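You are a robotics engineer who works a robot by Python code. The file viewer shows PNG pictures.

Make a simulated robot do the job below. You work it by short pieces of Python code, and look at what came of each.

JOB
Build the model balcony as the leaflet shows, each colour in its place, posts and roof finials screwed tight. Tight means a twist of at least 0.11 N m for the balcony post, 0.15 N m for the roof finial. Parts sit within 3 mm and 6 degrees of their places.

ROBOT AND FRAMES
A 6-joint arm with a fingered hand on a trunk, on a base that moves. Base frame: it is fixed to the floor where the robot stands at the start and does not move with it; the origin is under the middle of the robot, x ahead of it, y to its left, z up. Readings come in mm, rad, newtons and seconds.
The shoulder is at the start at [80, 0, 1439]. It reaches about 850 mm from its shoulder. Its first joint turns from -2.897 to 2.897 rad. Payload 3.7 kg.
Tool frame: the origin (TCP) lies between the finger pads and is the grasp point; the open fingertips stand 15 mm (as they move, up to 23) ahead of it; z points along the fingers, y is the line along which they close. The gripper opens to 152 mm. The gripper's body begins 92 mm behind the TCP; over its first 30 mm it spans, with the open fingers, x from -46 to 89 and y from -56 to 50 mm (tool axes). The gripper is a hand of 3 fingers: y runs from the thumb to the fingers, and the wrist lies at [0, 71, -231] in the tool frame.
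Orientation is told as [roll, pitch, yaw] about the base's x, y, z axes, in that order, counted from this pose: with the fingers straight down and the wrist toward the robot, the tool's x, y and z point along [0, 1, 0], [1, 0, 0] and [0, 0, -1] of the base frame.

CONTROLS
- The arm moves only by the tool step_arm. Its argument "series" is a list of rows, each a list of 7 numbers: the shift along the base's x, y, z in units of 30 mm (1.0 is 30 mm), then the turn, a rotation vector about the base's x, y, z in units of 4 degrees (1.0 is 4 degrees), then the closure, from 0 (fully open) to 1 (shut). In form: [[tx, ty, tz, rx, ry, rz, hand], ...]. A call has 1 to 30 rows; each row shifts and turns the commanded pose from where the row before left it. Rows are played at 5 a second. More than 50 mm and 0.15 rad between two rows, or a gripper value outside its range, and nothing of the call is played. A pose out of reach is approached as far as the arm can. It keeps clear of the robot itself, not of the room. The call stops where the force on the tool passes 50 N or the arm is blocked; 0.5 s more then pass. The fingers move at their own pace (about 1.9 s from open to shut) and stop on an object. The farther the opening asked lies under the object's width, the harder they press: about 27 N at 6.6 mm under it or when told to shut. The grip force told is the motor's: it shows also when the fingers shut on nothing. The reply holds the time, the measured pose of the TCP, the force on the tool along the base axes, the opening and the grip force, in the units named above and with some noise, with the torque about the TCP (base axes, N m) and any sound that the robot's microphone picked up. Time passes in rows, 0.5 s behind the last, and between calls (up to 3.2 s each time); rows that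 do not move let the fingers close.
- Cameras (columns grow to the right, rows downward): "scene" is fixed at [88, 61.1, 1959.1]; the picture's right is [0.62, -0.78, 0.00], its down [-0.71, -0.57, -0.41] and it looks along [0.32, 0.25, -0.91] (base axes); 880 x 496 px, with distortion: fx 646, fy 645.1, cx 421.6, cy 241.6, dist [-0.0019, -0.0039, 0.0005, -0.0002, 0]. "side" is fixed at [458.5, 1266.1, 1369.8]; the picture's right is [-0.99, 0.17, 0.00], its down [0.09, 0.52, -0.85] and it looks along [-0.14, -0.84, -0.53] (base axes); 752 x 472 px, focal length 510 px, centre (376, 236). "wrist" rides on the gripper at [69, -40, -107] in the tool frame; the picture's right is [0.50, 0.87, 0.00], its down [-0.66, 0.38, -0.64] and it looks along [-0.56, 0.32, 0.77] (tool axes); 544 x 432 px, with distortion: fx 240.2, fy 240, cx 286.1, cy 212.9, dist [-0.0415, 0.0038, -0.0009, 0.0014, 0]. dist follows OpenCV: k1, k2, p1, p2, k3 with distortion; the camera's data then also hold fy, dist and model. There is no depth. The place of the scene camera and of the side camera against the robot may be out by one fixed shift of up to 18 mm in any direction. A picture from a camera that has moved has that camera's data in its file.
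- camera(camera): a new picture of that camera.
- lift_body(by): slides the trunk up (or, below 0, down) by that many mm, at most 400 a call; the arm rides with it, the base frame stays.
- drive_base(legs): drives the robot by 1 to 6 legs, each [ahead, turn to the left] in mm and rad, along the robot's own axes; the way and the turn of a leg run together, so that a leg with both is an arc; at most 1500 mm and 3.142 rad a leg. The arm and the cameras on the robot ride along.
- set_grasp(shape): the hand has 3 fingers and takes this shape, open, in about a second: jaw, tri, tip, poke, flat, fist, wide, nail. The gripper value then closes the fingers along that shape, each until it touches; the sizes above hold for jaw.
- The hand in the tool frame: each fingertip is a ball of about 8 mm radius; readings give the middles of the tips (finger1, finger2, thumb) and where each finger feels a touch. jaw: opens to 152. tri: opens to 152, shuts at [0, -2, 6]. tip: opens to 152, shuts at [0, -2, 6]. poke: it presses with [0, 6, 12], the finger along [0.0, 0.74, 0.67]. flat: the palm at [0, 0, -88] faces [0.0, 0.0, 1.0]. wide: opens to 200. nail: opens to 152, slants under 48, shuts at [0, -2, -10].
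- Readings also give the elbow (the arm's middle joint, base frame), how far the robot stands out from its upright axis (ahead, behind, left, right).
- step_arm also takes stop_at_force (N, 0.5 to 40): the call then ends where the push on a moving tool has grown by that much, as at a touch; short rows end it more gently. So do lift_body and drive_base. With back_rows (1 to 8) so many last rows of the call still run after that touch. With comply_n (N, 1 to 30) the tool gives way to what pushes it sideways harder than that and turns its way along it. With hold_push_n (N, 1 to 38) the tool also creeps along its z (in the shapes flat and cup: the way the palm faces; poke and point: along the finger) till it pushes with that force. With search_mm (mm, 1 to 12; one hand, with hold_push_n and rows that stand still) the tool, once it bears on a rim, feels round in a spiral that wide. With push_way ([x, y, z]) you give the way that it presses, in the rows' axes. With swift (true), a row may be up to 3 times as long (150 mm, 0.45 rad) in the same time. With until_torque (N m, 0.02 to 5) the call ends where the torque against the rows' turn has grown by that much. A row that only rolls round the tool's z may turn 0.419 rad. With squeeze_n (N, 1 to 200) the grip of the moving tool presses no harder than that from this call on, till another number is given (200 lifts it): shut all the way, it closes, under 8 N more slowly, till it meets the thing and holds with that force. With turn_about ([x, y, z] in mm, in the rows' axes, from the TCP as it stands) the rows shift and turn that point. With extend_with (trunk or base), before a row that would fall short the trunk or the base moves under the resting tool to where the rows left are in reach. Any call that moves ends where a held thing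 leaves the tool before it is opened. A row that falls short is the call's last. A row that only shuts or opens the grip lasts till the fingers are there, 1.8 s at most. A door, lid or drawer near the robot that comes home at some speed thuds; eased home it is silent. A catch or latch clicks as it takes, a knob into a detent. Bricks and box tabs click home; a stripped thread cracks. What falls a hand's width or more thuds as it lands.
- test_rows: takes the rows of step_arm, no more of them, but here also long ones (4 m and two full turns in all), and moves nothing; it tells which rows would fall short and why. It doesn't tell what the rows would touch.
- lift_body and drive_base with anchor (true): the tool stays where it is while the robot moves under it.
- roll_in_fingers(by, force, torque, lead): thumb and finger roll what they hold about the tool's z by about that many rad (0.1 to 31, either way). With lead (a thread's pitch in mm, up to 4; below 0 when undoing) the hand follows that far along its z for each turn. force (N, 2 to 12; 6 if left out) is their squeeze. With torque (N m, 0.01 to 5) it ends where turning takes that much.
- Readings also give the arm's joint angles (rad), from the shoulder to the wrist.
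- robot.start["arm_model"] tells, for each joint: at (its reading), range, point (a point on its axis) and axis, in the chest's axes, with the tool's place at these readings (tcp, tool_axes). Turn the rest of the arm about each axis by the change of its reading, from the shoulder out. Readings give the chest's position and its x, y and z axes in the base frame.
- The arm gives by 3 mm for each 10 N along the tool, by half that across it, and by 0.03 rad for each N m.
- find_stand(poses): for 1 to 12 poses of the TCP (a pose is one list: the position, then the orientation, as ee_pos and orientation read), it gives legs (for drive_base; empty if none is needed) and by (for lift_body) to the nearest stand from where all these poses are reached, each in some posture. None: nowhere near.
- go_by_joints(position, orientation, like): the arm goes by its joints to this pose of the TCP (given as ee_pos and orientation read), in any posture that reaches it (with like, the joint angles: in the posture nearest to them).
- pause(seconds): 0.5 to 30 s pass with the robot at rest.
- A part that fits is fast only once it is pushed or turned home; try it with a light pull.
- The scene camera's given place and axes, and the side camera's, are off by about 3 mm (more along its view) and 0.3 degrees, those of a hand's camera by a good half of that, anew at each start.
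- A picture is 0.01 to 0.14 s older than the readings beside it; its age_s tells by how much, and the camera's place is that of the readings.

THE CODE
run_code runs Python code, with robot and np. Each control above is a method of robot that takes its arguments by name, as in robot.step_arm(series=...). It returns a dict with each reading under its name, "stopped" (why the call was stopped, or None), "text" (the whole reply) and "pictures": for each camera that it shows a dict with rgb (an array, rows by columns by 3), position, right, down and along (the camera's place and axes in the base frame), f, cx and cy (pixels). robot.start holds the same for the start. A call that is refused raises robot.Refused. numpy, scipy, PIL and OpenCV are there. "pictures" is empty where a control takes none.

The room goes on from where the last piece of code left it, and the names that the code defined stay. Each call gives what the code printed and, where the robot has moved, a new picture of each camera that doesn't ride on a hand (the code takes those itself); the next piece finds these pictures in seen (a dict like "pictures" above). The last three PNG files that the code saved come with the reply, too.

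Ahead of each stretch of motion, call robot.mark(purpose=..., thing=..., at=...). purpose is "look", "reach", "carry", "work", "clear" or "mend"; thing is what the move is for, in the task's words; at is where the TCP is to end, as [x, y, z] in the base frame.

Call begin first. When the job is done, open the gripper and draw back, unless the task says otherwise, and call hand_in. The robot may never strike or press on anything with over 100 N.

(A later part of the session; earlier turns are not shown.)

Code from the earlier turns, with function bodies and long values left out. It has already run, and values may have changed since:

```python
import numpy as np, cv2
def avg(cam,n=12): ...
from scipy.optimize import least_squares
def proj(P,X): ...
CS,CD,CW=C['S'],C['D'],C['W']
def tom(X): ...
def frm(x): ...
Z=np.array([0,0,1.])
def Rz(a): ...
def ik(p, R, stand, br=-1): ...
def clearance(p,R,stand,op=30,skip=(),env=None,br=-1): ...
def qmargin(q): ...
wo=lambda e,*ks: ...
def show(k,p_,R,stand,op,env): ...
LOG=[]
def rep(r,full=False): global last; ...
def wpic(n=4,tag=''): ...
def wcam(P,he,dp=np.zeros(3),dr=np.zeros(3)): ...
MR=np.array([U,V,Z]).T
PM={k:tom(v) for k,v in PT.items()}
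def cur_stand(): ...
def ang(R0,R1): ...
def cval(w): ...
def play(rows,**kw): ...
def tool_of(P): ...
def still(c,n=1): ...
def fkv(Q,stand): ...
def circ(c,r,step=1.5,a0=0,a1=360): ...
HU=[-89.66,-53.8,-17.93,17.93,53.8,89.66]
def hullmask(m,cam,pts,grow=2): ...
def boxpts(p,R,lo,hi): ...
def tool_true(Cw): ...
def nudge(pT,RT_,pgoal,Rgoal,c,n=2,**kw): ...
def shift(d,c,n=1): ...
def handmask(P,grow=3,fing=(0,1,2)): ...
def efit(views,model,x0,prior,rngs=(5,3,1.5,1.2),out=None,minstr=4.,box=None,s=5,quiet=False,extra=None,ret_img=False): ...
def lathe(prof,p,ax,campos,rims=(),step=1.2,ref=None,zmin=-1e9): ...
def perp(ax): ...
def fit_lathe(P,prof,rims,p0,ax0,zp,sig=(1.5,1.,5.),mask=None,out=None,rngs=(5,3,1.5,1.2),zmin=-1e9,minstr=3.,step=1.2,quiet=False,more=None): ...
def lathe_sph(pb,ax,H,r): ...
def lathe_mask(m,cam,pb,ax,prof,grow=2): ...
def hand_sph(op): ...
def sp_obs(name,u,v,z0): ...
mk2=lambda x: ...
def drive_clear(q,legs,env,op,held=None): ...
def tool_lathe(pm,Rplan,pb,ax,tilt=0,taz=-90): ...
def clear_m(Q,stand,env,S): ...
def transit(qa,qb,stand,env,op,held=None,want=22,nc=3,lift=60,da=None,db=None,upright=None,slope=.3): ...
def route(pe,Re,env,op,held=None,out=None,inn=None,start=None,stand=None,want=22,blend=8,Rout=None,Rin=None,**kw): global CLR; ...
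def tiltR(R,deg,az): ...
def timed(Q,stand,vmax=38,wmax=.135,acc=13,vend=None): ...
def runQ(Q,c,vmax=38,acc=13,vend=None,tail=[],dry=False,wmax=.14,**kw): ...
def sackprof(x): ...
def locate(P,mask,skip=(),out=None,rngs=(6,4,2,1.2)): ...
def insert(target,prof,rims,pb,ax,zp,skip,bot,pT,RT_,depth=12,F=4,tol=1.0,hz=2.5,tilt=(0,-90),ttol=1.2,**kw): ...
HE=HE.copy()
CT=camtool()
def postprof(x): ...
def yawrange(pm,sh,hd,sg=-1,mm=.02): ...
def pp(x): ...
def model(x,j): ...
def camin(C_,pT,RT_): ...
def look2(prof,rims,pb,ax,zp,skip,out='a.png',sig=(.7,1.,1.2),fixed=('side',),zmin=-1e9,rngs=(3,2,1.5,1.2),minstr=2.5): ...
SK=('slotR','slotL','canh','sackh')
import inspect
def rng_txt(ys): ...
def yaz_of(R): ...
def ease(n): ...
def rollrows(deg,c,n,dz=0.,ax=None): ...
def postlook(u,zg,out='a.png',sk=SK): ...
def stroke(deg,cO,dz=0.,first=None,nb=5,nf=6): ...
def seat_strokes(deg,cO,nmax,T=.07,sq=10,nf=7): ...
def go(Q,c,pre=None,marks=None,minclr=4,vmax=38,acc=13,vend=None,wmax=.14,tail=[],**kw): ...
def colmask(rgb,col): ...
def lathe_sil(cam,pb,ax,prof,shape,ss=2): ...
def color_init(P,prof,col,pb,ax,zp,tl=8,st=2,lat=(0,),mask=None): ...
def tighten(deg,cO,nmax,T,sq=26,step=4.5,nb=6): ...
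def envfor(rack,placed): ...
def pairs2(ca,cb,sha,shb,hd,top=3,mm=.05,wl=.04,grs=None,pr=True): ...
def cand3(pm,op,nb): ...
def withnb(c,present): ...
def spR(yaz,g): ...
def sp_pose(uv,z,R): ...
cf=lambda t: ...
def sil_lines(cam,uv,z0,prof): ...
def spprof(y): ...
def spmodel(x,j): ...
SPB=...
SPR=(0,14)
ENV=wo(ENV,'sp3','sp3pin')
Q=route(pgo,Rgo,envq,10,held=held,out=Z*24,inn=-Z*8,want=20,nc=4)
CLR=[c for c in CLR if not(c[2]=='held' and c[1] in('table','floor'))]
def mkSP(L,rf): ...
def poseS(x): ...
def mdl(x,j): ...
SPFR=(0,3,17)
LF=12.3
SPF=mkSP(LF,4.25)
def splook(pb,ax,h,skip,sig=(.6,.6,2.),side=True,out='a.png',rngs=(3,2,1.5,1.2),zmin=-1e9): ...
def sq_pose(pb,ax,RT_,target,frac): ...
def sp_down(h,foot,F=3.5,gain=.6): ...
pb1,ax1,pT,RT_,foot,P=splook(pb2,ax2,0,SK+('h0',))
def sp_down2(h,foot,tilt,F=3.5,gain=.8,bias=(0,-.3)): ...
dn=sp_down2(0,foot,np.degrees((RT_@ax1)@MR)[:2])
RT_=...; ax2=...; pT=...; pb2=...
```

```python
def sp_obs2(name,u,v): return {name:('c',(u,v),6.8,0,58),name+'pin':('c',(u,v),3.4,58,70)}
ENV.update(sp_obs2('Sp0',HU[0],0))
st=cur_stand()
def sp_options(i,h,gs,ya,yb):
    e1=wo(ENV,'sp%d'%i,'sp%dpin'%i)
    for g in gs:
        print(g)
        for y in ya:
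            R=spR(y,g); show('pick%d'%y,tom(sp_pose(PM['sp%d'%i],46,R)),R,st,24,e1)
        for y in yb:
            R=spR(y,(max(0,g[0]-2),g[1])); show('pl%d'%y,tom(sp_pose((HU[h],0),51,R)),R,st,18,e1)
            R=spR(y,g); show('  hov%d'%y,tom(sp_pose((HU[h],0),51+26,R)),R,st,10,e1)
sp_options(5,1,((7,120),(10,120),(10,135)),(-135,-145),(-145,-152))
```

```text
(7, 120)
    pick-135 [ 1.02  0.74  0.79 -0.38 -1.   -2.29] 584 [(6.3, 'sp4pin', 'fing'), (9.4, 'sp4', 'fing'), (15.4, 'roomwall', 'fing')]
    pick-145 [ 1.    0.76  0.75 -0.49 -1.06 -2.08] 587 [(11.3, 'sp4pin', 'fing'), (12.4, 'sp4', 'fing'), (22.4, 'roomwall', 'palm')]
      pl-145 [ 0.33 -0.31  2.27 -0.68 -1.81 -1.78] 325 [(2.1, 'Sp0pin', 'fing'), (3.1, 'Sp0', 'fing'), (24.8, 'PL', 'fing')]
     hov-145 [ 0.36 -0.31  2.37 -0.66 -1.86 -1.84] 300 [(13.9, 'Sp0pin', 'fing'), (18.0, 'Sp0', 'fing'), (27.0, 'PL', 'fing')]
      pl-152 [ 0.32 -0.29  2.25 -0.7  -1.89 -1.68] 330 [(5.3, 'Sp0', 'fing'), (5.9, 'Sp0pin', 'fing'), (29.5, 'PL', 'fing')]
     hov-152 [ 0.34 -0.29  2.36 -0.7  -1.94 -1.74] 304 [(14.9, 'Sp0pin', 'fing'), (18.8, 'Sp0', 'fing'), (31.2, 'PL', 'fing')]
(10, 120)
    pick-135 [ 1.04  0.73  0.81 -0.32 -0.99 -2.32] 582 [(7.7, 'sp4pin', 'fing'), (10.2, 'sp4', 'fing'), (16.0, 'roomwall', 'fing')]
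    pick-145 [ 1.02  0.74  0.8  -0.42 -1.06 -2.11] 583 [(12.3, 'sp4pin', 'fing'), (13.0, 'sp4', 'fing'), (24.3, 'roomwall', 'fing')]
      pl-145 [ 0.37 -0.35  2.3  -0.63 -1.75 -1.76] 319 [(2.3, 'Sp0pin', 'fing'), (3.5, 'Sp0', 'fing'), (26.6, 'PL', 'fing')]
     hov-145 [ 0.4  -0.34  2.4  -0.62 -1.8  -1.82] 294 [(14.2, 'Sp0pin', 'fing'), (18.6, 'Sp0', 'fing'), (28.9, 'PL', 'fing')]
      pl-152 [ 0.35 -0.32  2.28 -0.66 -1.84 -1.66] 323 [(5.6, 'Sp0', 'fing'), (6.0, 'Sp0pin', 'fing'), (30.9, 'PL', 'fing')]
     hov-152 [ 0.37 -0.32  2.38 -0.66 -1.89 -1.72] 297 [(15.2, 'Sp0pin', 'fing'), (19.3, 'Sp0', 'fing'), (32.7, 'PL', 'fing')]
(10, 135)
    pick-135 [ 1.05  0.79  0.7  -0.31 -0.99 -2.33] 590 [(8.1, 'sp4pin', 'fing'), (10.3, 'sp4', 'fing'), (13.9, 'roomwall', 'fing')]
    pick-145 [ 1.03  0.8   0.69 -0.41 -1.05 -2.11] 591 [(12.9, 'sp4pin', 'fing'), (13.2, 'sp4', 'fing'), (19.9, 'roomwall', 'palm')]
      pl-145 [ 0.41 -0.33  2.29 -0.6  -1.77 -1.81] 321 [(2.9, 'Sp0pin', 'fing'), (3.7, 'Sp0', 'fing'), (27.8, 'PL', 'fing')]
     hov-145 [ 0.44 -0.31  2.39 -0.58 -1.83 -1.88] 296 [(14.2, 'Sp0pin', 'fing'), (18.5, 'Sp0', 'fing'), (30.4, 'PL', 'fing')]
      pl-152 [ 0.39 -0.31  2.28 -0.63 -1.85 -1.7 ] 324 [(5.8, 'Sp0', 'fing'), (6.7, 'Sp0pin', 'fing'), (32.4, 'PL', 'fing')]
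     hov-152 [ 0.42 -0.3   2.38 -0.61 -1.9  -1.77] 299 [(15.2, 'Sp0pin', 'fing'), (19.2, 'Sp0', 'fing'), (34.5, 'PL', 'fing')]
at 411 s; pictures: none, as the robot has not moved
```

```python
PKO=np.array([-1.2,1.6])
def reach_sp(i,g,yaz,col,prev,Rout=None,out=10,run=True):
    global Q,CLR
    Rp=spR(yaz,g); pe=sp_pose(PM['sp%d'%i][:2]+PKO,46,Rp)
    e=dict(ENV); e['sp%d'%i]=('c',tuple(PM['sp%d'%i][:2]+PKO),6.4,-10,48); e['sp%dpin'%i]=('c',tuple(PM['sp%d'%i][:2]+PKO),3.3,48,60)
    Q=route(pe,Rp,e,20,out=Z*out,inn=-Z*24,want=20,nc=4,Rout=Rout)
    p_,R_,_,_=fkv(Q,cur_stand()); print(tom(p_[::len(p_)//10]).round().tolist())
    CLR=[c for c in CLR if not((c[3]<.05 and c[1]==prev) or (c[3]>.93 and c[1]=='sp%d'%i))]; print(CLR[:4])
    if not run: return None
    cf=lambda t: cval(18.5) if t<.3 else cval(24)
    return go(Q,cf,pre=(('clear',col[0]+' spindle',np.array(last['ee_pos'])+Z*30),still(cval(18.5))),marks=('reach',col[1]+' spindle',pe),minclr=3,vmax=36,acc=11)
def sp_measure(i,col,out='a.png'):
    P=wpic(5); p_,R_=tool_of(P)
    pb0=R_.T@(frm([*(PM['sp%d'%i][:2]+PKO),-10])-p_); ax0=R_.T@Z
    pbS,axS=fit_lathe(P,SPB,SPR,pb0,ax0,53,(2,.8,.7),out=out,rngs=(5,3,2,1.5,1.2),minstr=2.5)
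    print('head',pbS+axS*53,'lean',np.degrees(np.arccos(-axS[2]))); return pbS,axS,P
g1=(10,118)
r=reach_sp(5,g1,-143,('red','yellow'),'Sp0')
if r: pbS,axS,P=sp_measure(5,'yellow')
```

```text
clear: [(-1.5, 'Sp0', 'fing', 0.02), (1.3, 'sp5', 'fing', 1.0), (2.0, 'Sp0pin', 'fing', 0.02), (4.4, 'sp5pin', 'fing', 0.99), (5.1, 'PLc', 'fing', 0.0), (6.2, 'PL', 'fing', 0.0)]
  q min [ 0.27 -0.25  0.8  -0.71 -1.94 -2.53] max [ 1.02  0.74  2.5  -0.3  -1.04 -1.62] margin 0.07
  length 640 top 253
[[-92.0, 0.0, 53.0], [-106.0, 25.0, 116.0], [-93.0, 46.0, 157.0], [-84.0, 71.0, 181.0], [-73.0, 128.0, 223.0], [-48.0, 190.0, 249.0], [-17.0, 254.0, 248.0], [15.0, 310.0, 217.0], [47.0, 350.0, 169.0], [72.0, 368.0, 117.0], [82.0, 371.0, 65.0]]
[(2.0, 'Sp0pin', 'fing', 0.02), (4.4, 'sp5pin', 'fing', 0.99), (5.1, 'PLc', 'fing', 0.0), (6.2, 'PL', 'fing', 0.0)]
24 rows: every row is in reach
NOT RUN
at 411 s; pictures: scene, side
```

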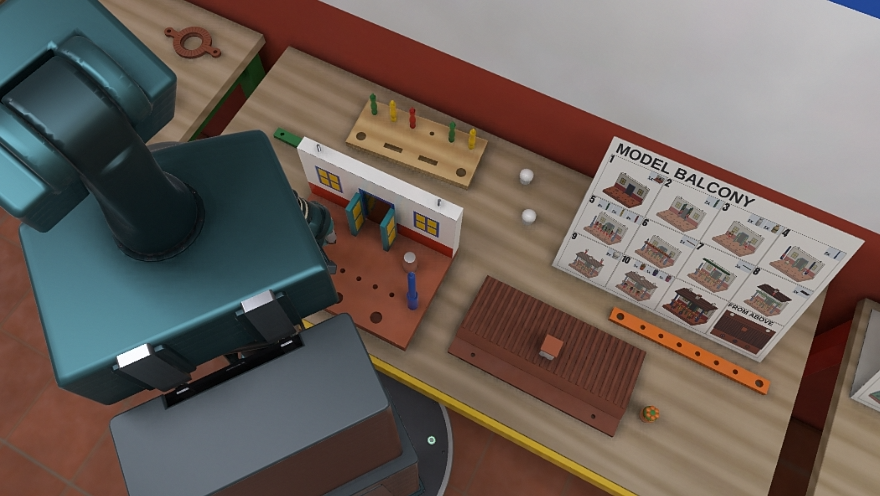

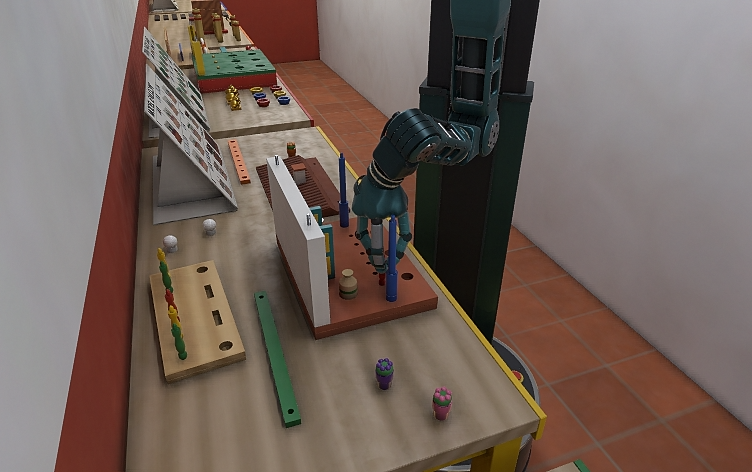

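```python
OFF=np.array([1.2,-.9,0.])
def reach_sp(i,g,yaz,col,prev,start,Rout=None,out=22,run=True):
    global Q,CLR
    uv=PM['sp%d'%i][:2]+PKO+OFF[:2]; Rp=spR(yaz,g); pe=sp_pose(uv,46,Rp)
    e=dict(ENV); e['sp%d'%i]=('c',tuple(uv),6.4,-10,48); e['sp%dpin'%i]=('c',tuple(uv),3.3,48,60)
    Q=route(pe,Rp,e,20,out=Z*out,inn=-Z*24,want=20,nc=4,Rout=Rout,start=start)
    p_,R_,_,_=fkv(Q,cur_stand()); print(tom(p_[::len(p_)//10]).round().tolist())
    CLR=[c for c in CLR if not((c[3]<.05 and c[1]==prev) or (c[3]>.93 and c[1]=='sp%d'%i))]; print(CLR[:4])
    if not run: return None
    cf=lambda t: cval(20) if t<.3 else cval(24)
    return go(Q,cf,pre=(('clear',col[0]+' spindle',np.array(last['ee_pos'])+Z*30),still(cval(20))),marks=('reach',col[1]+' spindle',pe),minclr=3,vmax=36,acc=11)
r=reach_sp(5,g1,-143,('red','yellow'),'Sp0',(pT,RT_))
if r: pbS,axS,P=sp_measure(5,'yellow')
```

```text
clear: [(-0.0, 'Sp0', 'fing', 0.0), (1.3, 'sp5', 'fing', 1.0), (3.4, 'Sp0pin', 'fing', 0.02), (4.4, 'sp5pin', 'fing', 0.98), (5.9, 'PLc', 'fing', 0.0), (6.2, 'PL', 'fing', 0.0)]
  q min [ 0.27 -0.25  0.81 -0.84 -1.98 -2.3 ] max [ 1.03  0.73  2.54 -0.38 -1.04 -1.62] margin 0.03
  length 572 top 212
[[-90.0, -1.0, 54.0], [-83.0, 11.0, 103.0], [-67.0, 49.0, 149.0], [-50.0, 86.0, 195.0], [-18.0, 135.0, 212.0], [10.0, 190.0, 207.0], [34.0, 245.0, 192.0], [55.0, 298.0, 168.0], [71.0, 338.0, 137.0], [80.0, 362.0, 101.0], [83.0, 370.0, 56.0]]
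[(3.4, 'Sp0pin', 'fing', 0.02), (4.4, 'sp5pin', 'fing', 0.98), (5.9, 'PLc', 'fing', 0.0), (6.2, 'PL', 'fing', 0.0)]
20 rows: every row is in reach
t 412.3 m [-89.42  -0.01  53.33] F [-0.7, 0.2, -0.3] T [0.0, 0.02, -0.02] w 18.9 g 0.1 stop None
    ['mean force: [0.21, 0.0, 0.48]', "joints allow a turn about the tool's z of: [0.0, -0.349]"]
t 416.8 m [ 81.59 370.24  53.93] F [0.6, -0.3, -0.4] T [0.02, -0.01, -0.05] w 23.2 g 0.1 stop None
    ["joints allow a turn about the tool's z of: [0.349, -0.524]"]
  efit n 138 med 0.21 inl 0.83 x [ 0.97  0.57  1.38  0.11 -0.46] sd [0.17 0.3  0.34 0.11 0.18]
head [-0.29 -0.92  8.78] lean 9.614734594463316
at 417 s; pictures: scene, side, a.png
```

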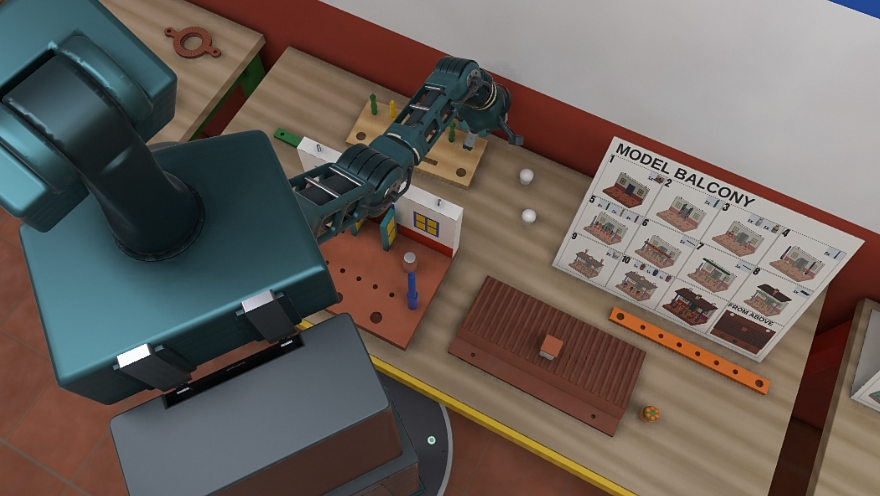

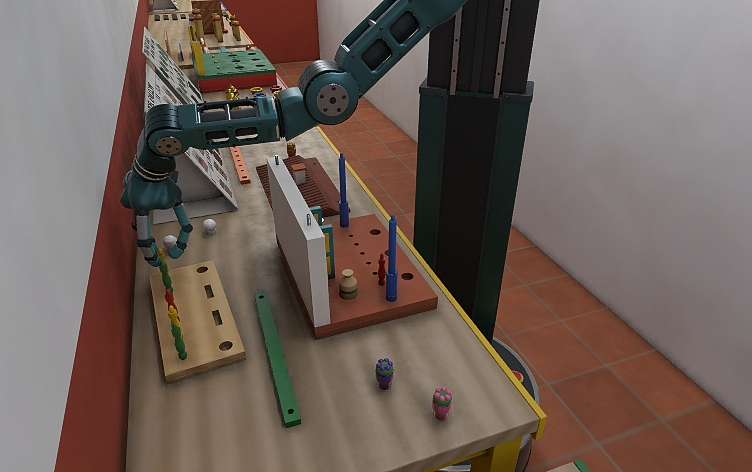

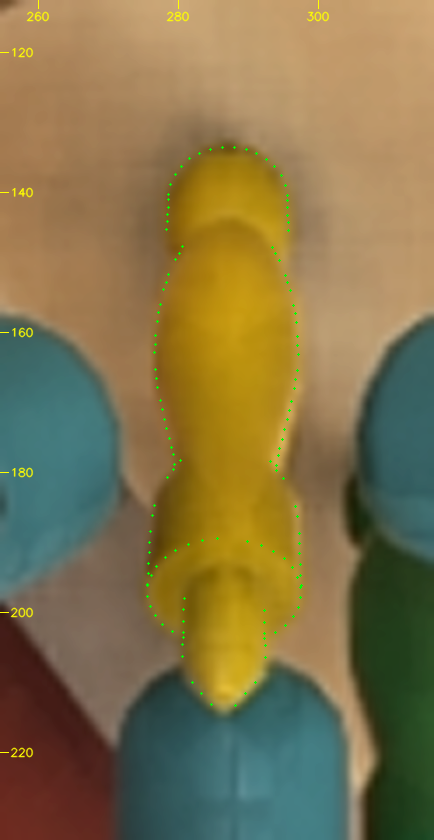

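```python
def grip_carry(i,h,g,yaz,col,pbS,axS,pre=None,run=True,out=24):
    global ENV,Q,CLR
    if pre is not None: play(shift(pre,cval(24)))
    r=play(still(1.,2),squeeze_n=10)
    if not 6<r['gripper_width']<13: print('bad grip'); return None
    P=wpic(5)
    pbS,axS=fit_lathe(P,SPB,SPR,pbS,axS,53,(1.3,.7,1.5),out='a.png',rngs=(4,3,2,1.5,1.2),minstr=2.5)
    print('head',pbS+axS*53,'lean',np.degrees(np.arccos(-axS[2])))
    ENV=wo(ENV,'sp%d'%i,'sp%dpin'%i)
    return carry_sp(h,g,yaz,col,pbS,axS,run,out)
def carry_sp(h,g,yaz,col,pbS,axS,run=True,out=24):
    global Q,CLR
    held=lathe_sph(pbS-axS*12,axS,82,6.3)
    pgo,Rgo=tool_lathe(np.array([HU[h],0,LF+5.5])-OFF,spR(yaz,g),pbS,axS)
    Q=route(pgo,Rgo,wo(ENV,'rack'),10,held=held,out=Z*out,inn=-Z*8,want=20,nc=4)
    p_,R_,_,_=fkv(Q,cur_stand()); print(tom(p_[::len(p_)//10]).round().tolist())
    CLR=[c for c in CLR if not(c[2]=='held' and c[1] in('table','floor'))]
    r=go(Q,1.,marks=('carry',col+' spindle',pgo-Z*18),vmax=34,acc=10,minclr=5) if run else None
    return pbS,axS,r
pbS,axS,r=grip_carry(5,1,g1,-156,'yellow',pbS,axS)
SKH=SK+('h0','h1')
if r: pb1,ax1,pT,RT_,foot,P=splook(pbS,axS,1,SKH,sig=(.8,1.2,3.),rngs=(4,3,2,1.5,1.2),out='b.png')
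```

```text
t 418.0 m [ 81.45 370.06  52.53] F [-0.4, 0.3, 0.2] T [0.0, -0.05, 0.01] w 9.5 g 10.1 stop None
    ['mean force: [0.17, 0.09, 0.23]', 'touch: [[6.4, 2.7, 6.1], [-4.7, 3.1, 4.7], [-0.3, -7.6, 6.2]]', "joints allow a turn about the tool's z of: [0.349, -0.524]"]
  efit n 70 med 0.26 inl 0.89 x [-1.01  1.42 -0.02 -0.71  0.53] sd [0.28 0.48 0.49 0.19 0.31]
head [-1.69  0.07  9.09] lean 10.418313007802327
  clear: [(2.8, 'table', 'held', 0.0), (4.0, 'floor', 'held', 1.0), (12.1, 'sp4pin', 'fing', 0.0), (14.0, 'Sp0pin', 'fing', 1.0), (14.5, 'sp4', 'fing', 0.0), (16.8, 'Sp0', 'fing', 1.0)]
  q min [ 0.   -0.32  0.83 -0.95 -1.95 -2.28] max [ 1.02  0.81  2.49 -0.4  -1.04 -1.63] margin 0.06
  length 721 top 193
[[81.0, 370.0, 52.0], [65.0, 361.0, 119.0], [5.0, 342.0, 159.0], [-62.0, 310.0, 176.0], [-121.0, 262.0, 183.0], [-168.0, 203.0, 189.0], [-199.0, 134.0, 193.0], [-169.0, 76.0, 179.0], [-101.0, 52.0, 155.0], [-55.0, 11.0, 122.0], [-53.0, -2.0, 86.0]]
26 rows: every row is in reach
t 423.6 m [-53.24  -2.22  79.53] F [-0.3, 0.6, -1.0] T [0.0, -0.01, 0.0] w 9.4 g 10.3 stop None
    ['touch: [[6.0, 1.6, 5.9], [-5.2, 3.7, 4.9], [0.0, -8.7, 6.5]]', "joints allow a turn about the tool's z of: [0.0, -0.175]"]
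  efit n 97 med 0.08 inl 1.00 x [-1.82 -2.66 -0.29 -0.14 -0.09  0.07] sd [0.25 0.22 0.17 1.27 1.34 0.6 ]
  efit n 109 med 0.34 inl 0.67 x [ 0.28  0.08 -0.52 -0.24  0.83] sd [0.16 0.26 0.26 0.14 0.22]
  foot [-52.5   -0.93   5.17] err [-1.3   0.93] tilt [-0.43  0.96] tcp [-51.15  -2.47  79.66] head in tool [-1.7  -0.26  9.59]
at 424 s; pictures: scene, side, a.png, b.png
```

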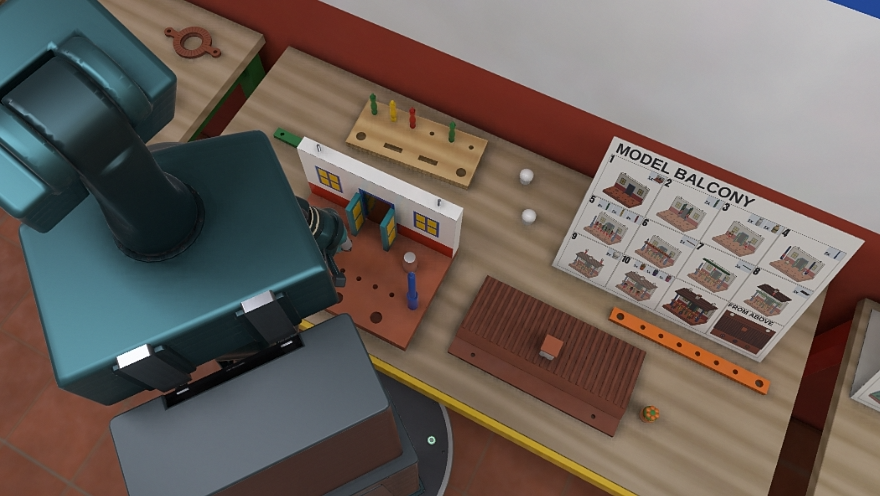

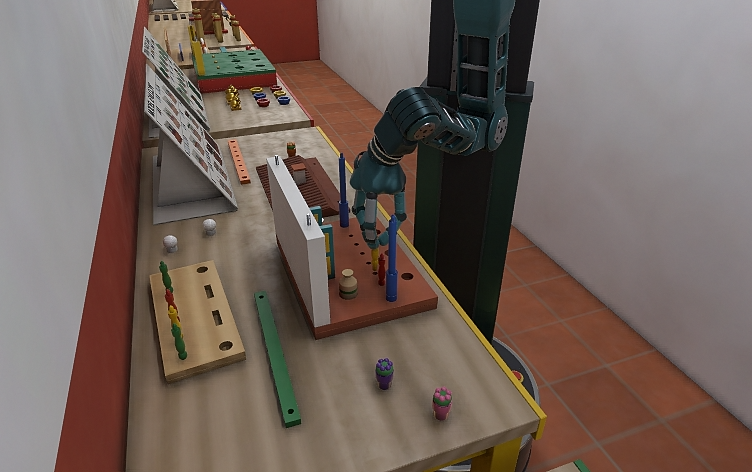

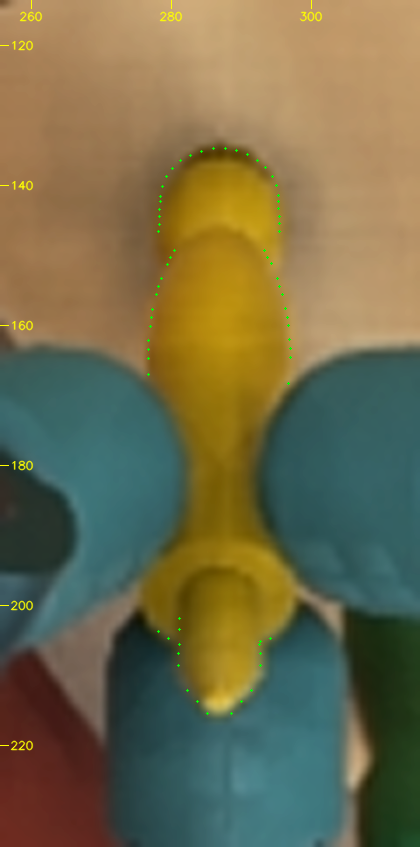

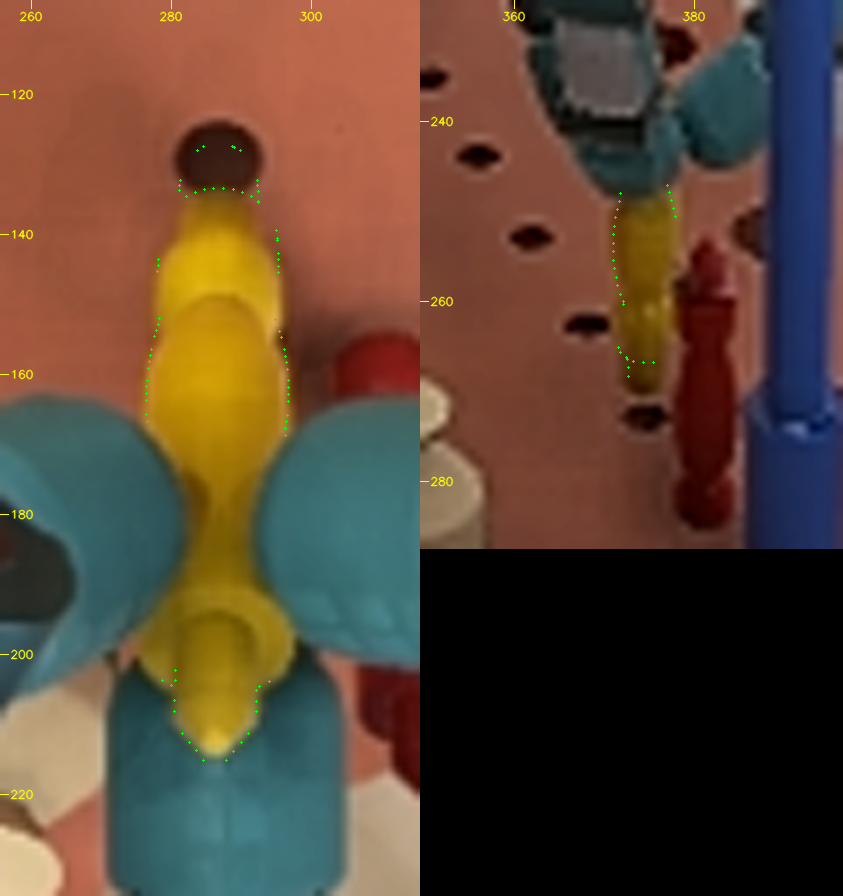

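```python
def sp_init(col,pb,ax,P=None):
    P=P or wpic(4); a_,b_=color_init(P,[(z+LF,r_) for z,r_ in SPF],col,pb-ax*LF,ax,52+LF,tl=7.5,st=1.5,mask=handmask(P,-1,(0,2))>0)
    return a_+b_*LF,b_
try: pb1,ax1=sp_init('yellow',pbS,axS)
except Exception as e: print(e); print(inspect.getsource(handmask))
print(pb1+ax1*53,np.degrees(np.arccos(-ax1[2])))
pb1,ax1,pT,RT_,foot,P=splook(pb1,ax1,1,SKH,sig=(.8,1.2,2.),rngs=(2.5,2,1.5,1.2),out='b.png')
```

```text
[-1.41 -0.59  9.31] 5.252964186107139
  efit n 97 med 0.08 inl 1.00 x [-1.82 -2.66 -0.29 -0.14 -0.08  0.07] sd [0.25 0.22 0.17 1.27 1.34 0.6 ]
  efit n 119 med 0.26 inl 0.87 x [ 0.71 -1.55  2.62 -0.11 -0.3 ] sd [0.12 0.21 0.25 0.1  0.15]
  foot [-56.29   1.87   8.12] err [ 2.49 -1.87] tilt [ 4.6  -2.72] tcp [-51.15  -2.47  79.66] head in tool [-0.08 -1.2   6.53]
at 424 s; pictures: b.png
```

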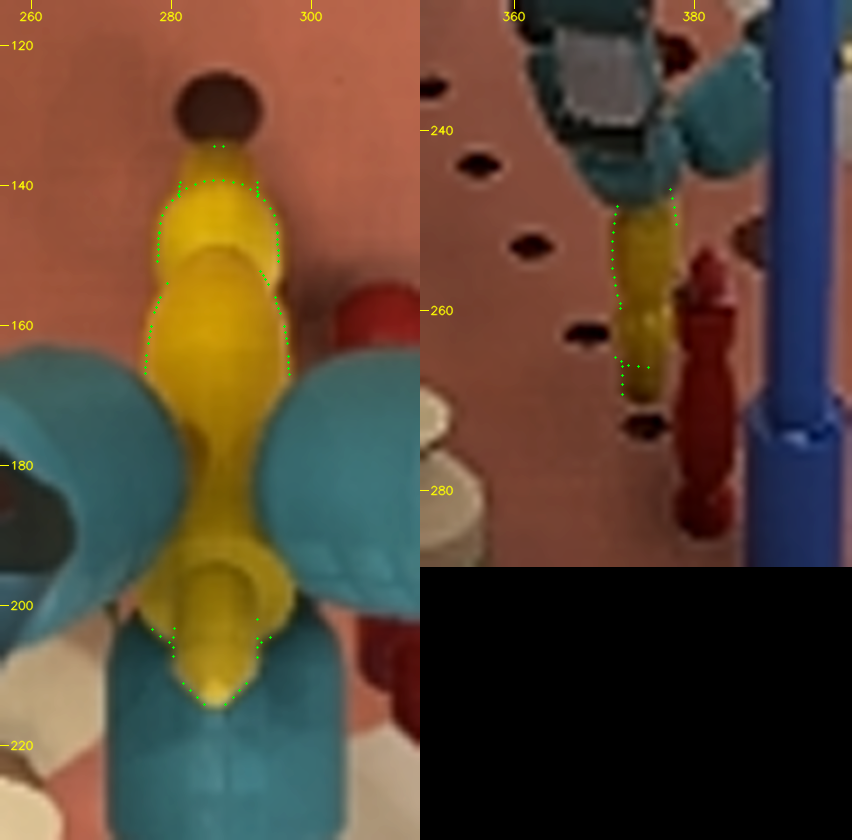

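```python
def sp_square(h,pb,ax,pT,RT_,z=3.,frac=.7):
    st=cur_stand()
    for f in (frac,frac-.15,frac-.3,0):
        pgo,Rgo=sq_pose(pb,ax,RT_,(HU[h],0,z),max(f,0)); q=ik(pgo,Rgo,st)[0]
        cl=clearance(pgo-Z*(z+LF),Rgo,st,19,env=ENV)[2]
        print('   frac %.2f'%f,q,'margin %.2f'%qmargin(q),cl[:2])
        if qmargin(q)>.015 and cl[0][0]>3.5: break
    n=2 if np.linalg.norm(pgo-pT)<5 and ang(RT_,Rgo)<.03 else 3
    return nudge(pT,RT_,pgo,Rgo,1.,n)
sp_square(1,pb1,ax1,pT,RT_,3.2)
pb1,ax1,pT,RT_,foot,P=splook(pb1,ax1,1,SKH,sig=(.6,.8,1.5),rngs=(2,1.5,1.2),out='b.png')
```

```text
frac 0.70 [ 0.32 -0.28  2.32 -0.72 -1.97 -1.66] margin 0.04 [(np.float64(6.1), 'Sp0', 'fing'), (np.float64(7.0), 'Sp0pin', 'fing')]
t 424.7 m [-53.84  -0.16  75.53] F [-0.2, 0.4, 0.5] T [-0.03, -0.02, 0.0] w 10.0 g 10.2 stop None
    ['touch: [[6.2, 2.4, 6.0], [-4.7, 2.9, 4.7], [0.0, -7.6, 6.1]]', "joints allow a turn about the tool's z of: [0.0, -0.349]"]
  efit n 101 med 0.09 inl 1.00 x [-0.03 -2.89  0.42  0.4   0.02 -0.62] sd [0.25 0.22 0.16 1.28 1.35 0.58]
  efit n 112 med 0.16 inl 0.91 x [ 0.64 -0.99  1.45  0.47 -1.12] sd [0.12 0.19 0.23 0.1  0.14]
  foot [-53.64   1.63   4.81] err [-0.16 -1.63] tilt [ 2.27 -2.11] tcp [-52.55  -1.15  75.14] head in tool [ 0.81 -1.79  4.98]
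at 425 s; pictures: scene, side, b.png
```

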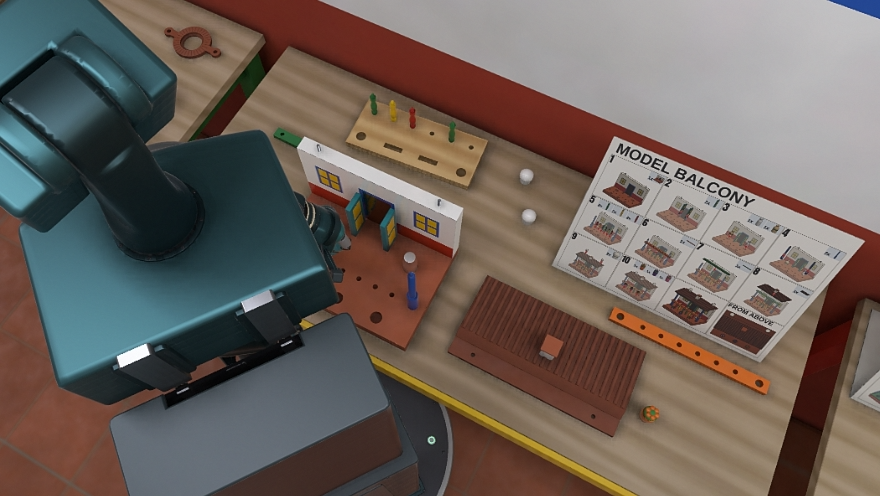

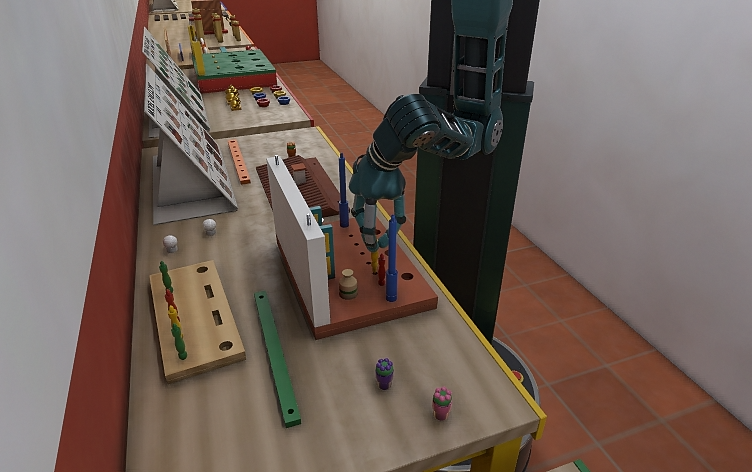

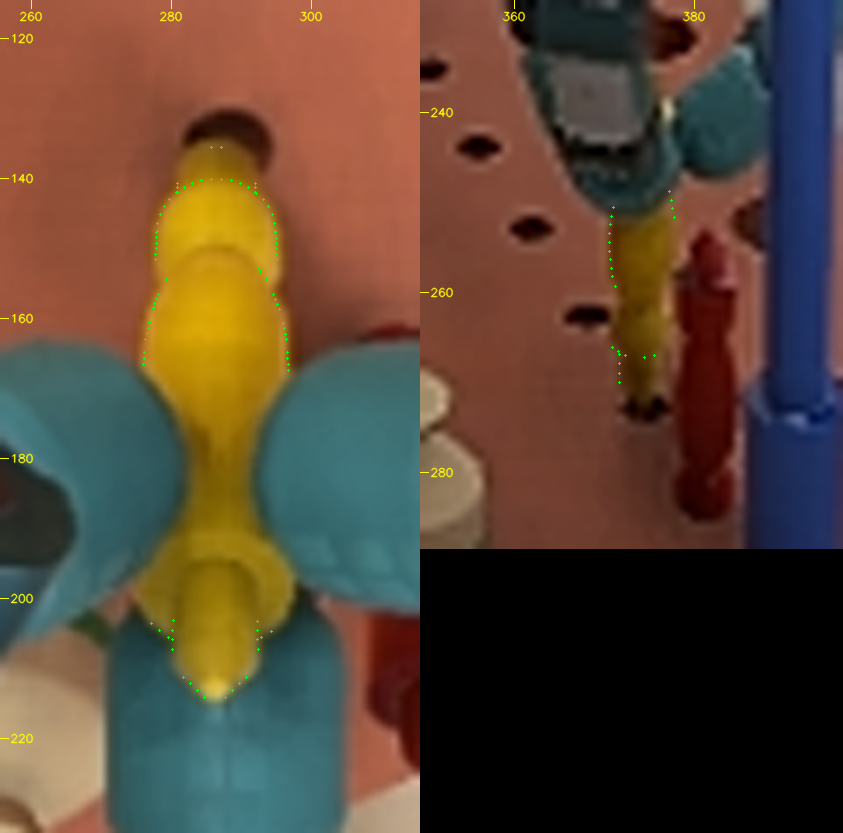

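```python
def touch_centre(nmax=4,r0=6.35):
    T=[]
    for l in LOG[::-1]:
        t=l.get('touch')
        if t is None or len(t)!=3 or any(x is None for x in t) or l['gripper_width']>14: break
        T.append(t)
        if len(T)>=nmax: break
    T=np.array(T,float); Tm=T.mean(0)
    s=least_squares(lambda c:np.hypot(*(Tm[:,:2]-c[:2]).T)-c[2],[0,0,r0]).x
    return s[:2],len(T),s[2]
def splook(pb,ax,h,skip,sig=(1.5,2.5,2.),side=True,out='a.png',rngs=(2.5,1.5,1.2),zmin=-1e9,tc=True):
    P=wpic(6); m=lathe_mask(handmask(P),CT,pb-ax*LF,ax,[(z+LF,r_) for z,r_ in SPF],3); cam0=wcam(P,HE)
    for k,ob in ENV.items():
        if k[0] in 'DSPCR' and k not in('Roof',):
            if ob[0]=='b': pts=boxpts(np.array(ob[1],float),Rz(ob[3]),-np.array(ob[2]),np.array(ob[2]))
            else: pts=np.vstack([circ((ob[1][0],ob[1][1],z),ob[2],3)[0] for z in (ob[3],ob[4])])
            hullmask(m,cam0,frm(pts),3)
    Cw=locate(P,m,skip); pT,RT_=tool_true(Cw)
    views=[(P['f32'],handmask(P,2,(0,2)))]; cams=[CT]
    if side:
        I=avg('side',6); cam=camin(CD,pT,RT_); S=hand_sph(float(last['gripper_width']))[0]; mk_=np.zeros(I['rgb'].shape[:2],np.uint8)
        uv=proj(cam,S[:,:3]); dd=(S[:,:3]-cam['position'])@cam['along']
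        for (u,v),r_,d_ in zip(uv,S[:,3],dd): cv2.circle(mk_,(int(round(u)),int(round(v))),int(r_*cam['f']/d_+1.5),1,-1)
        for k,ob in ENV.items():
            if k[:2] in('Sp','PL') and ob[1][0]<HU[h]: hullmask(mk_,CD,frm(np.vstack([circ((ob[1][0],ob[1][1],z),ob[2],3)[0] for z in (ob[3],ob[4])])),1)
        for j in range(6): hullmask(mk_,CD,frm(circ((HU[j],0,0),5,2)[0]),1)
        views.append((I['f32'],mk_)); cams.append(cam)
    a_,b_=perp(ax); piv=pb+ax*52
    def pose(x):
        n=ax+np.radians(x[3])*a_+np.radians(x[4])*b_; n/=np.linalg.norm(n); return piv+x[0]*a_+x[1]*b_+x[2]*ax-n*52,n
    def mdl(x,j):
        Pn,Tn,vis=lathe(SPF,*pose(x),cams[j]['position'],SPFR,1.*(1 if j==0 else 2),zmin=zmin); return Pn,Tn,cams[j],vis
    ex=None
    if tc:
        c,n,rr=touch_centre(); print('  touch centre',c,n,rr)
        def ex(x):
            p,n_=pose(x); return ((p+n_*(5.5-p[2])/n_[2])[:2]-c)/(.2/np.sqrt(n))
    a2,b2=pose(efit(views,mdl,np.zeros(5),[sig[0],sig[0],sig[1],sig[2],sig[2]],rngs,out,2.,extra=ex))
    foot=tom(pT+RT_@(a2-b2*LF)); print('  foot',foot,'err',np.array([HU[h],0])-foot[:2],'tilt',np.degrees((RT_@b2)@MR)[:2],'tcp',tom(pT),'head in tool',a2+b2*53)
    return a2,b2,pT,RT_,foot,P
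pb1,ax1,pT,RT_,foot,P=splook(pb1,ax1,1,SKH,out='b.png')
```

```text
efit n 101 med 0.09 inl 1.00 x [-0.04 -2.89  0.42  0.39  0.01 -0.63] sd [0.25 0.22 0.16 1.28 1.35 0.58]
  touch centre [ 0.31 -1.18] 3 6.802837973610093
  efit n 110 med 0.19 inl 0.89 x [-0.36  0.52 -0.66 -0.22  0.28] sd [0.06 0.09 0.14 0.08 0.1 ]
  foot [-53.85   1.79   4.17] err [ 0.05 -1.79] tilt [ 1.96 -1.94] tcp [-52.55  -1.15  75.14] head in tool [ 0.33 -1.44  5.69]
at 425 s; pictures: b.png
```

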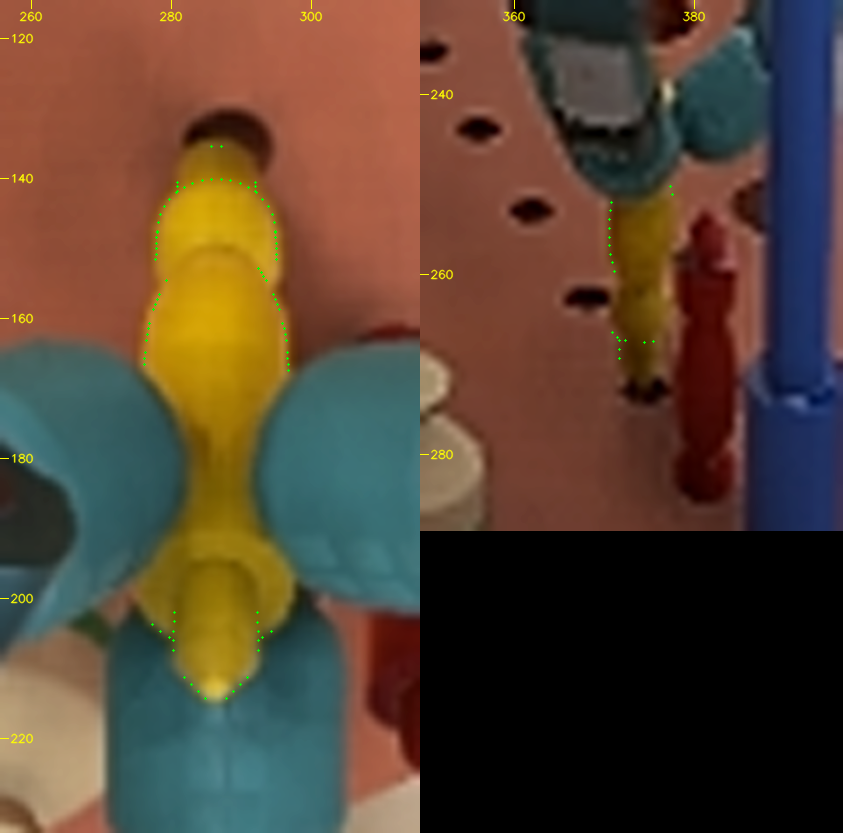

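```python
def sp_finish(h,pb,ax,foot,skip,tol=.75,tries=3):
    global pT,RT_,P
    for k in range(tries):
        err=np.array([HU[h]-foot[0],-foot[1],0])
        if np.linalg.norm(err)<tol and foot[2]<3.2: break
        dz=min(0,1.5-foot[2]) if foot[2]>1.2 else 0
        play(shift(MR@err*.85+Z*dz,1.,1 if abs(dz)<2.6 else 2))
        pb,ax,pT,RT_,foot,P=splook(pb,ax,h,skip,out='a.png')
    else:
        if np.hypot(HU[h]-foot[0],foot[1])>1.0: return pb,ax,foot,False
    dn=sp_down2(h,foot,np.degrees((RT_@ax)@MR)[:2],gain=.7,bias=(0,0))
    ok=dn>foot[2]+6
    pb,ax,pT,RT_,foot2,P=splook(pb,ax,h,skip,out='b.png',zmin=-.1 if ok else -1e9,rngs=(3.5,2.5,1.5,1.2))
    return pb,ax,foot2,ok
pb1,ax1,foot,ok=sp_finish(1,pb1,ax1,foot,SKH); print(ok)
```

```text
t 425.6 m [-53.61  -2.05  72.83] F [-0.6, -0.4, -0.3] T [0.0, -0.01, 0.02] w 9.8 g 9.7 stop None
    ['touch: [[6.1, 2.0, 6.4], [-5.1, 3.2, 5.4], [-0.3, -8.4, 5.7]]', "joints allow a turn about the tool's z of: [0.0, -0.349]"]
  efit n 107 med 0.08 inl 1.00 x [-0.37 -1.15  0.23  0.33  0.17 -0.99] sd [0.24 0.21 0.15 1.24 1.33 0.53]
  touch centre [ 0.25 -1.25] 4 6.840424094268353
  efit n 106 med 0.22 inl 0.92 x [-0.06  0.01  0.    0.76  0.54] sd [0.06 0.08 0.13 0.08 0.1 ]
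  foot [-53.94  -0.3    1.25] err [0.14 0.3 ] tilt [ 2.43 -1.03] tcp [-52.04  -2.2   72.23] head in tool [ 0.31 -1.39  5.69]
t 428.1 m [-54.73  -1.    57.83] F [-0.2, -0.3, 0.5] T [-0.02, 0.03, 0.02] w 10.2 g 9.5 stop stopped in row 10: the force on the tool changed by as much as was asked; the commanded pose now lies on the row's line, as far along as the tool got
    ['touch: [[5.4, 1.6, 5.8], [-5.0, 2.9, 5.3], [0.0, -7.0, 5.6]]', "joints allow a turn about the tool's z of: [0.0, -0.175]", "stopped in row 10: the force on the tool changed by as much as was asked; the commanded pose now lies on the row's line, as far along as the tool got"]
  went down 15.0 expected 13.6
  efit n 103 med 0.11 inl 1.00 x [-0.84 -2.51  0.32  0.31 -0.3   0.08] sd [0.22 0.19 0.14 1.24 1.33 0.52]
  touch centre [ 0.02 -1.24] 4 6.686203129910995
  efit n 92 med 0.19 inl 0.91 x [-0.2   0.14 -0.09 -1.07  0.29] sd [0.06 0.08 0.13 0.08 0.1 ]
  foot [-55.11   0.57 -12.91] err [ 1.31 -0.57] tilt [ 1.26 -1.26] tcp [-54.3   -1.64  58.19] head in tool [ 0.17 -1.18  5.79]
True
at 428 s; pictures: scene, side, a.png, b.png
```

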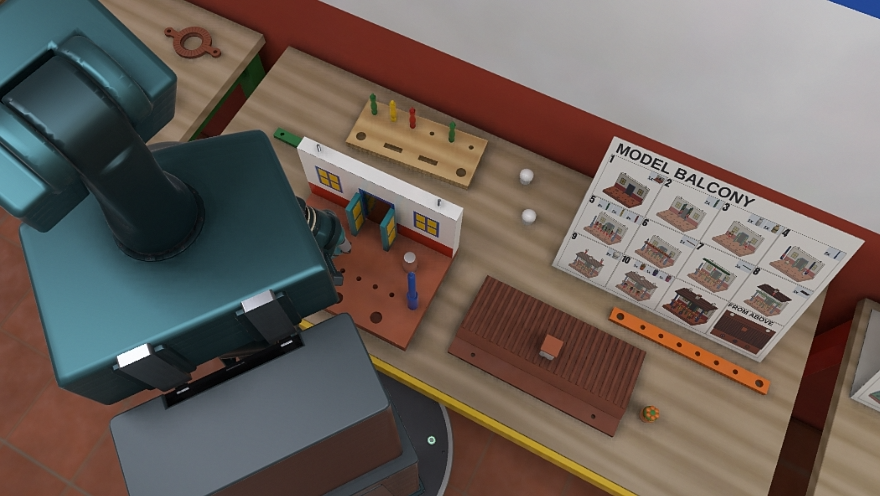

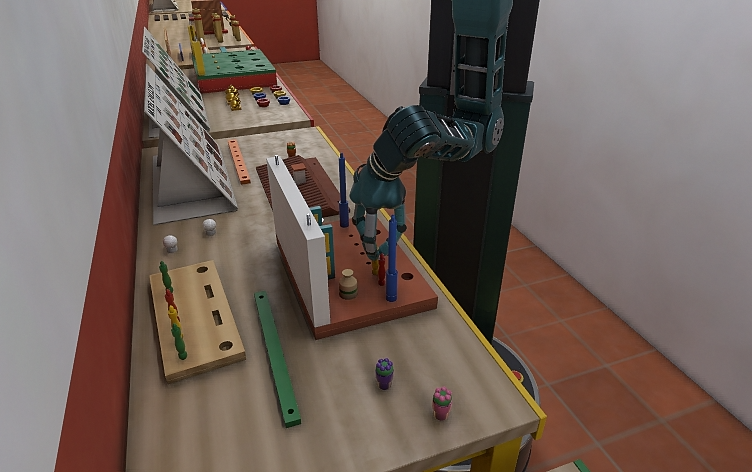

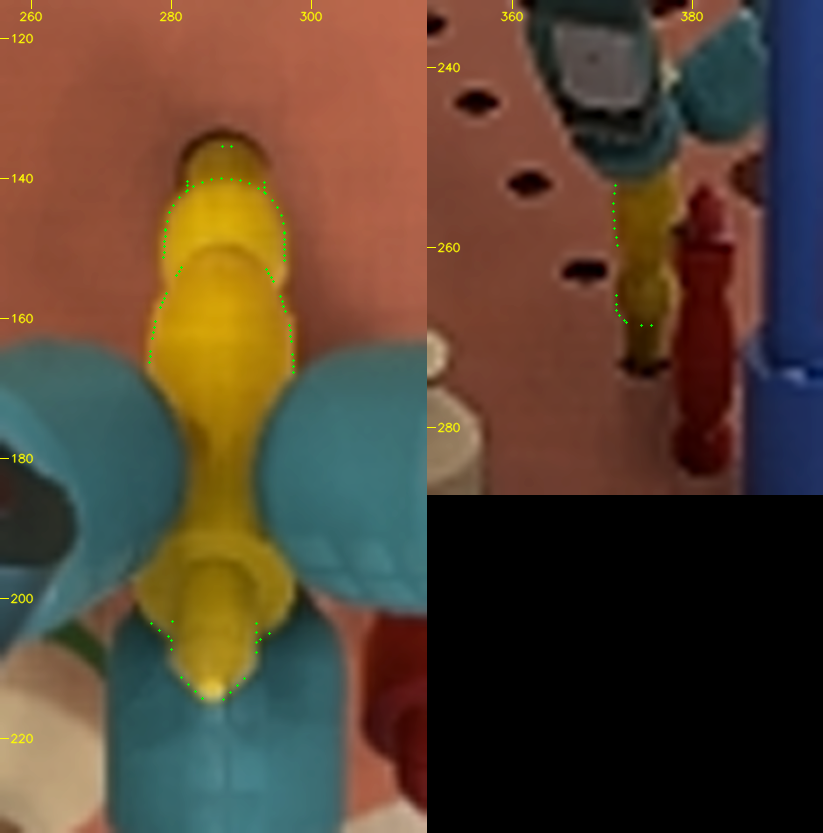

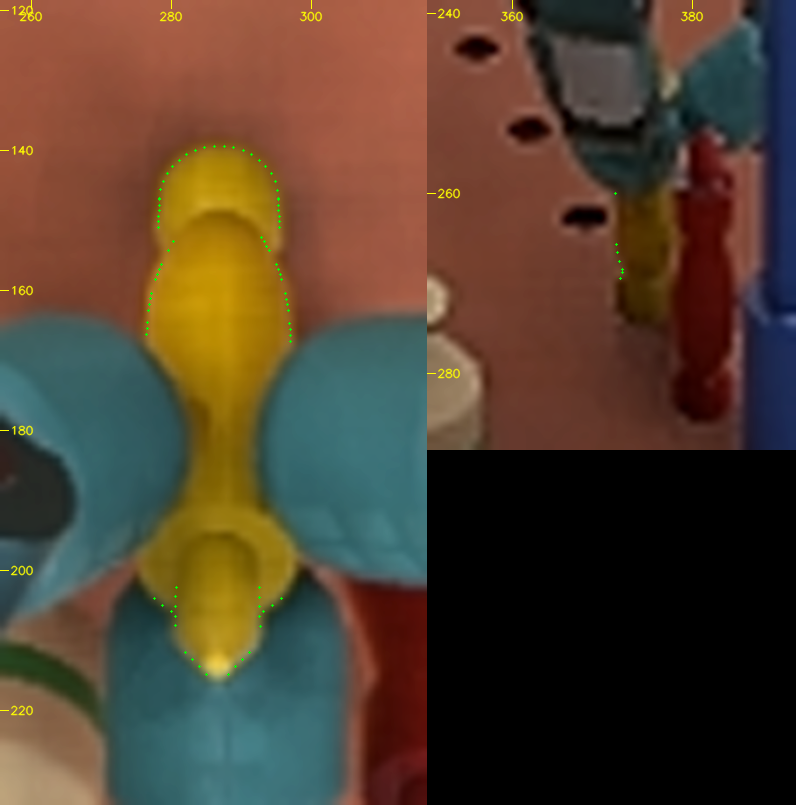

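```python
ENV.update(sp_obs2('Sp1',HU[1],0))
def sp_options(i,h,gs,ya,yb):
    e1=wo(ENV,'sp%d'%i,'sp%dpin'%i)
    for g in gs:
        print(g)
        for y in ya:
            R=spR(y,g); show('pick%d'%y,tom(sp_pose(PM['sp%d'%i][:2]+PKO,46,R)),R,st,24,e1)
        for y in yb:
            R=spR(y,(g[0]*.65,g[1])); show('pl%d'%y,tom(sp_pose((HU[h],0),53,R)),R,st,20,e1)
            show('  hov%d'%y,tom(sp_pose((HU[h],0),53+24,R)),R,st,10,e1)
sp_options(4,2,((0,0),(5,120)),(-115,-125,-135),(-150,-157))
```

```text
(0, 0)
    pick-115 [ 0.91  0.69  0.88 -0.35 -0.95 -2.58] 575 [(5.8, 'roomwall', 'fing'), (35.1, 'sp2pin', 'fing'), (35.5, 'sp2', 'fing')]
    pick-125 [ 0.89  0.72  0.82 -0.47 -1.   -2.35] 581 [(10.3, 'roomwall', 'fing'), (36.6, 'sp2pin', 'fing'), (36.7, 'sp2', 'fing')]
    pick-135 [ 0.88  0.77  0.73 -0.58 -1.06 -2.13] 588 [(16.1, 'roomwall', 'fing'), (39.5, 'sp2', 'fing'), (40.1, 'sp2pin', 'fing')]
      pl-150 [ 0.43 -0.3   2.26 -0.73 -1.85 -1.85] 328 [(4.0, 'Sp1', 'fing'), (4.8, 'Sp1pin', 'fing'), (30.3, 'Sp0', 'fing')]
     hov-150 [ 0.43 -0.27  2.34 -0.75 -1.92 -1.93] 309 [(13.7, 'Sp1pin', 'fing'), (17.4, 'Sp1', 'fing'), (39.0, 'D1', 'fing')]
      pl-157 [ 0.43 -0.27  2.24 -0.75 -1.93 -1.77] 333 [(6.6, 'Sp1', 'fing'), (8.7, 'Sp1pin', 'fing'), (33.8, 'Sp0', 'fing')]
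     hov-157 [ 0.43 -0.25  2.32 -0.78 -2.   -1.85] 314 [(15.3, 'Sp1pin', 'fing'), (18.3, 'Sp1', 'fing'), (36.5, 'D0', 'fing')]
(5, 120)
    pick-115 [ 0.96  0.7   0.88 -0.23 -0.95 -2.63] 576 [(5.4, 'roomwall', 'fing'), (37.9, 'sp2', 'fing'), (38.8, 'sp2pin', 'fing')]
    pick-125 [ 0.93  0.71  0.85 -0.36 -1.   -2.4 ] 578 [(10.6, 'roomwall', 'fing'), (39.0, 'sp2', 'fing'), (40.0, 'sp2pin', 'fing')]
    pick-135 [ 0.91  0.73  0.81 -0.47 -1.06 -2.19] 582 [(17.2, 'roomwall', 'fing'), (41.6, 'sp2', 'fing'), (42.7, 'sp2pin', 'fing')]
      pl-150 [ 0.47 -0.33  2.29 -0.68 -1.79 -1.84] 320 [(4.3, 'Sp1', 'fing'), (5.0, 'Sp1pin', 'fing'), (31.5, 'Sp0', 'fing')]
     hov-150 [ 0.47 -0.31  2.37 -0.7  -1.87 -1.91] 301 [(14.3, 'Sp1pin', 'fing'), (17.9, 'Sp1', 'fing'), (39.8, 'D1', 'fing')]
      pl-157 [ 0.46 -0.31  2.27 -0.71 -1.88 -1.75] 325 [(6.8, 'Sp1', 'fing'), (8.8, 'Sp1pin', 'fing'), (34.7, 'Sp0', 'fing')]
     hov-157 [ 0.46 -0.28  2.35 -0.73 -1.95 -1.82] 305 [(15.5, 'Sp1pin', 'fing'), (18.8, 'Sp1', 'fing'), (38.1, 'D0', 'fing')]
at 428 s; pictures: none, as the robot has not moved
```

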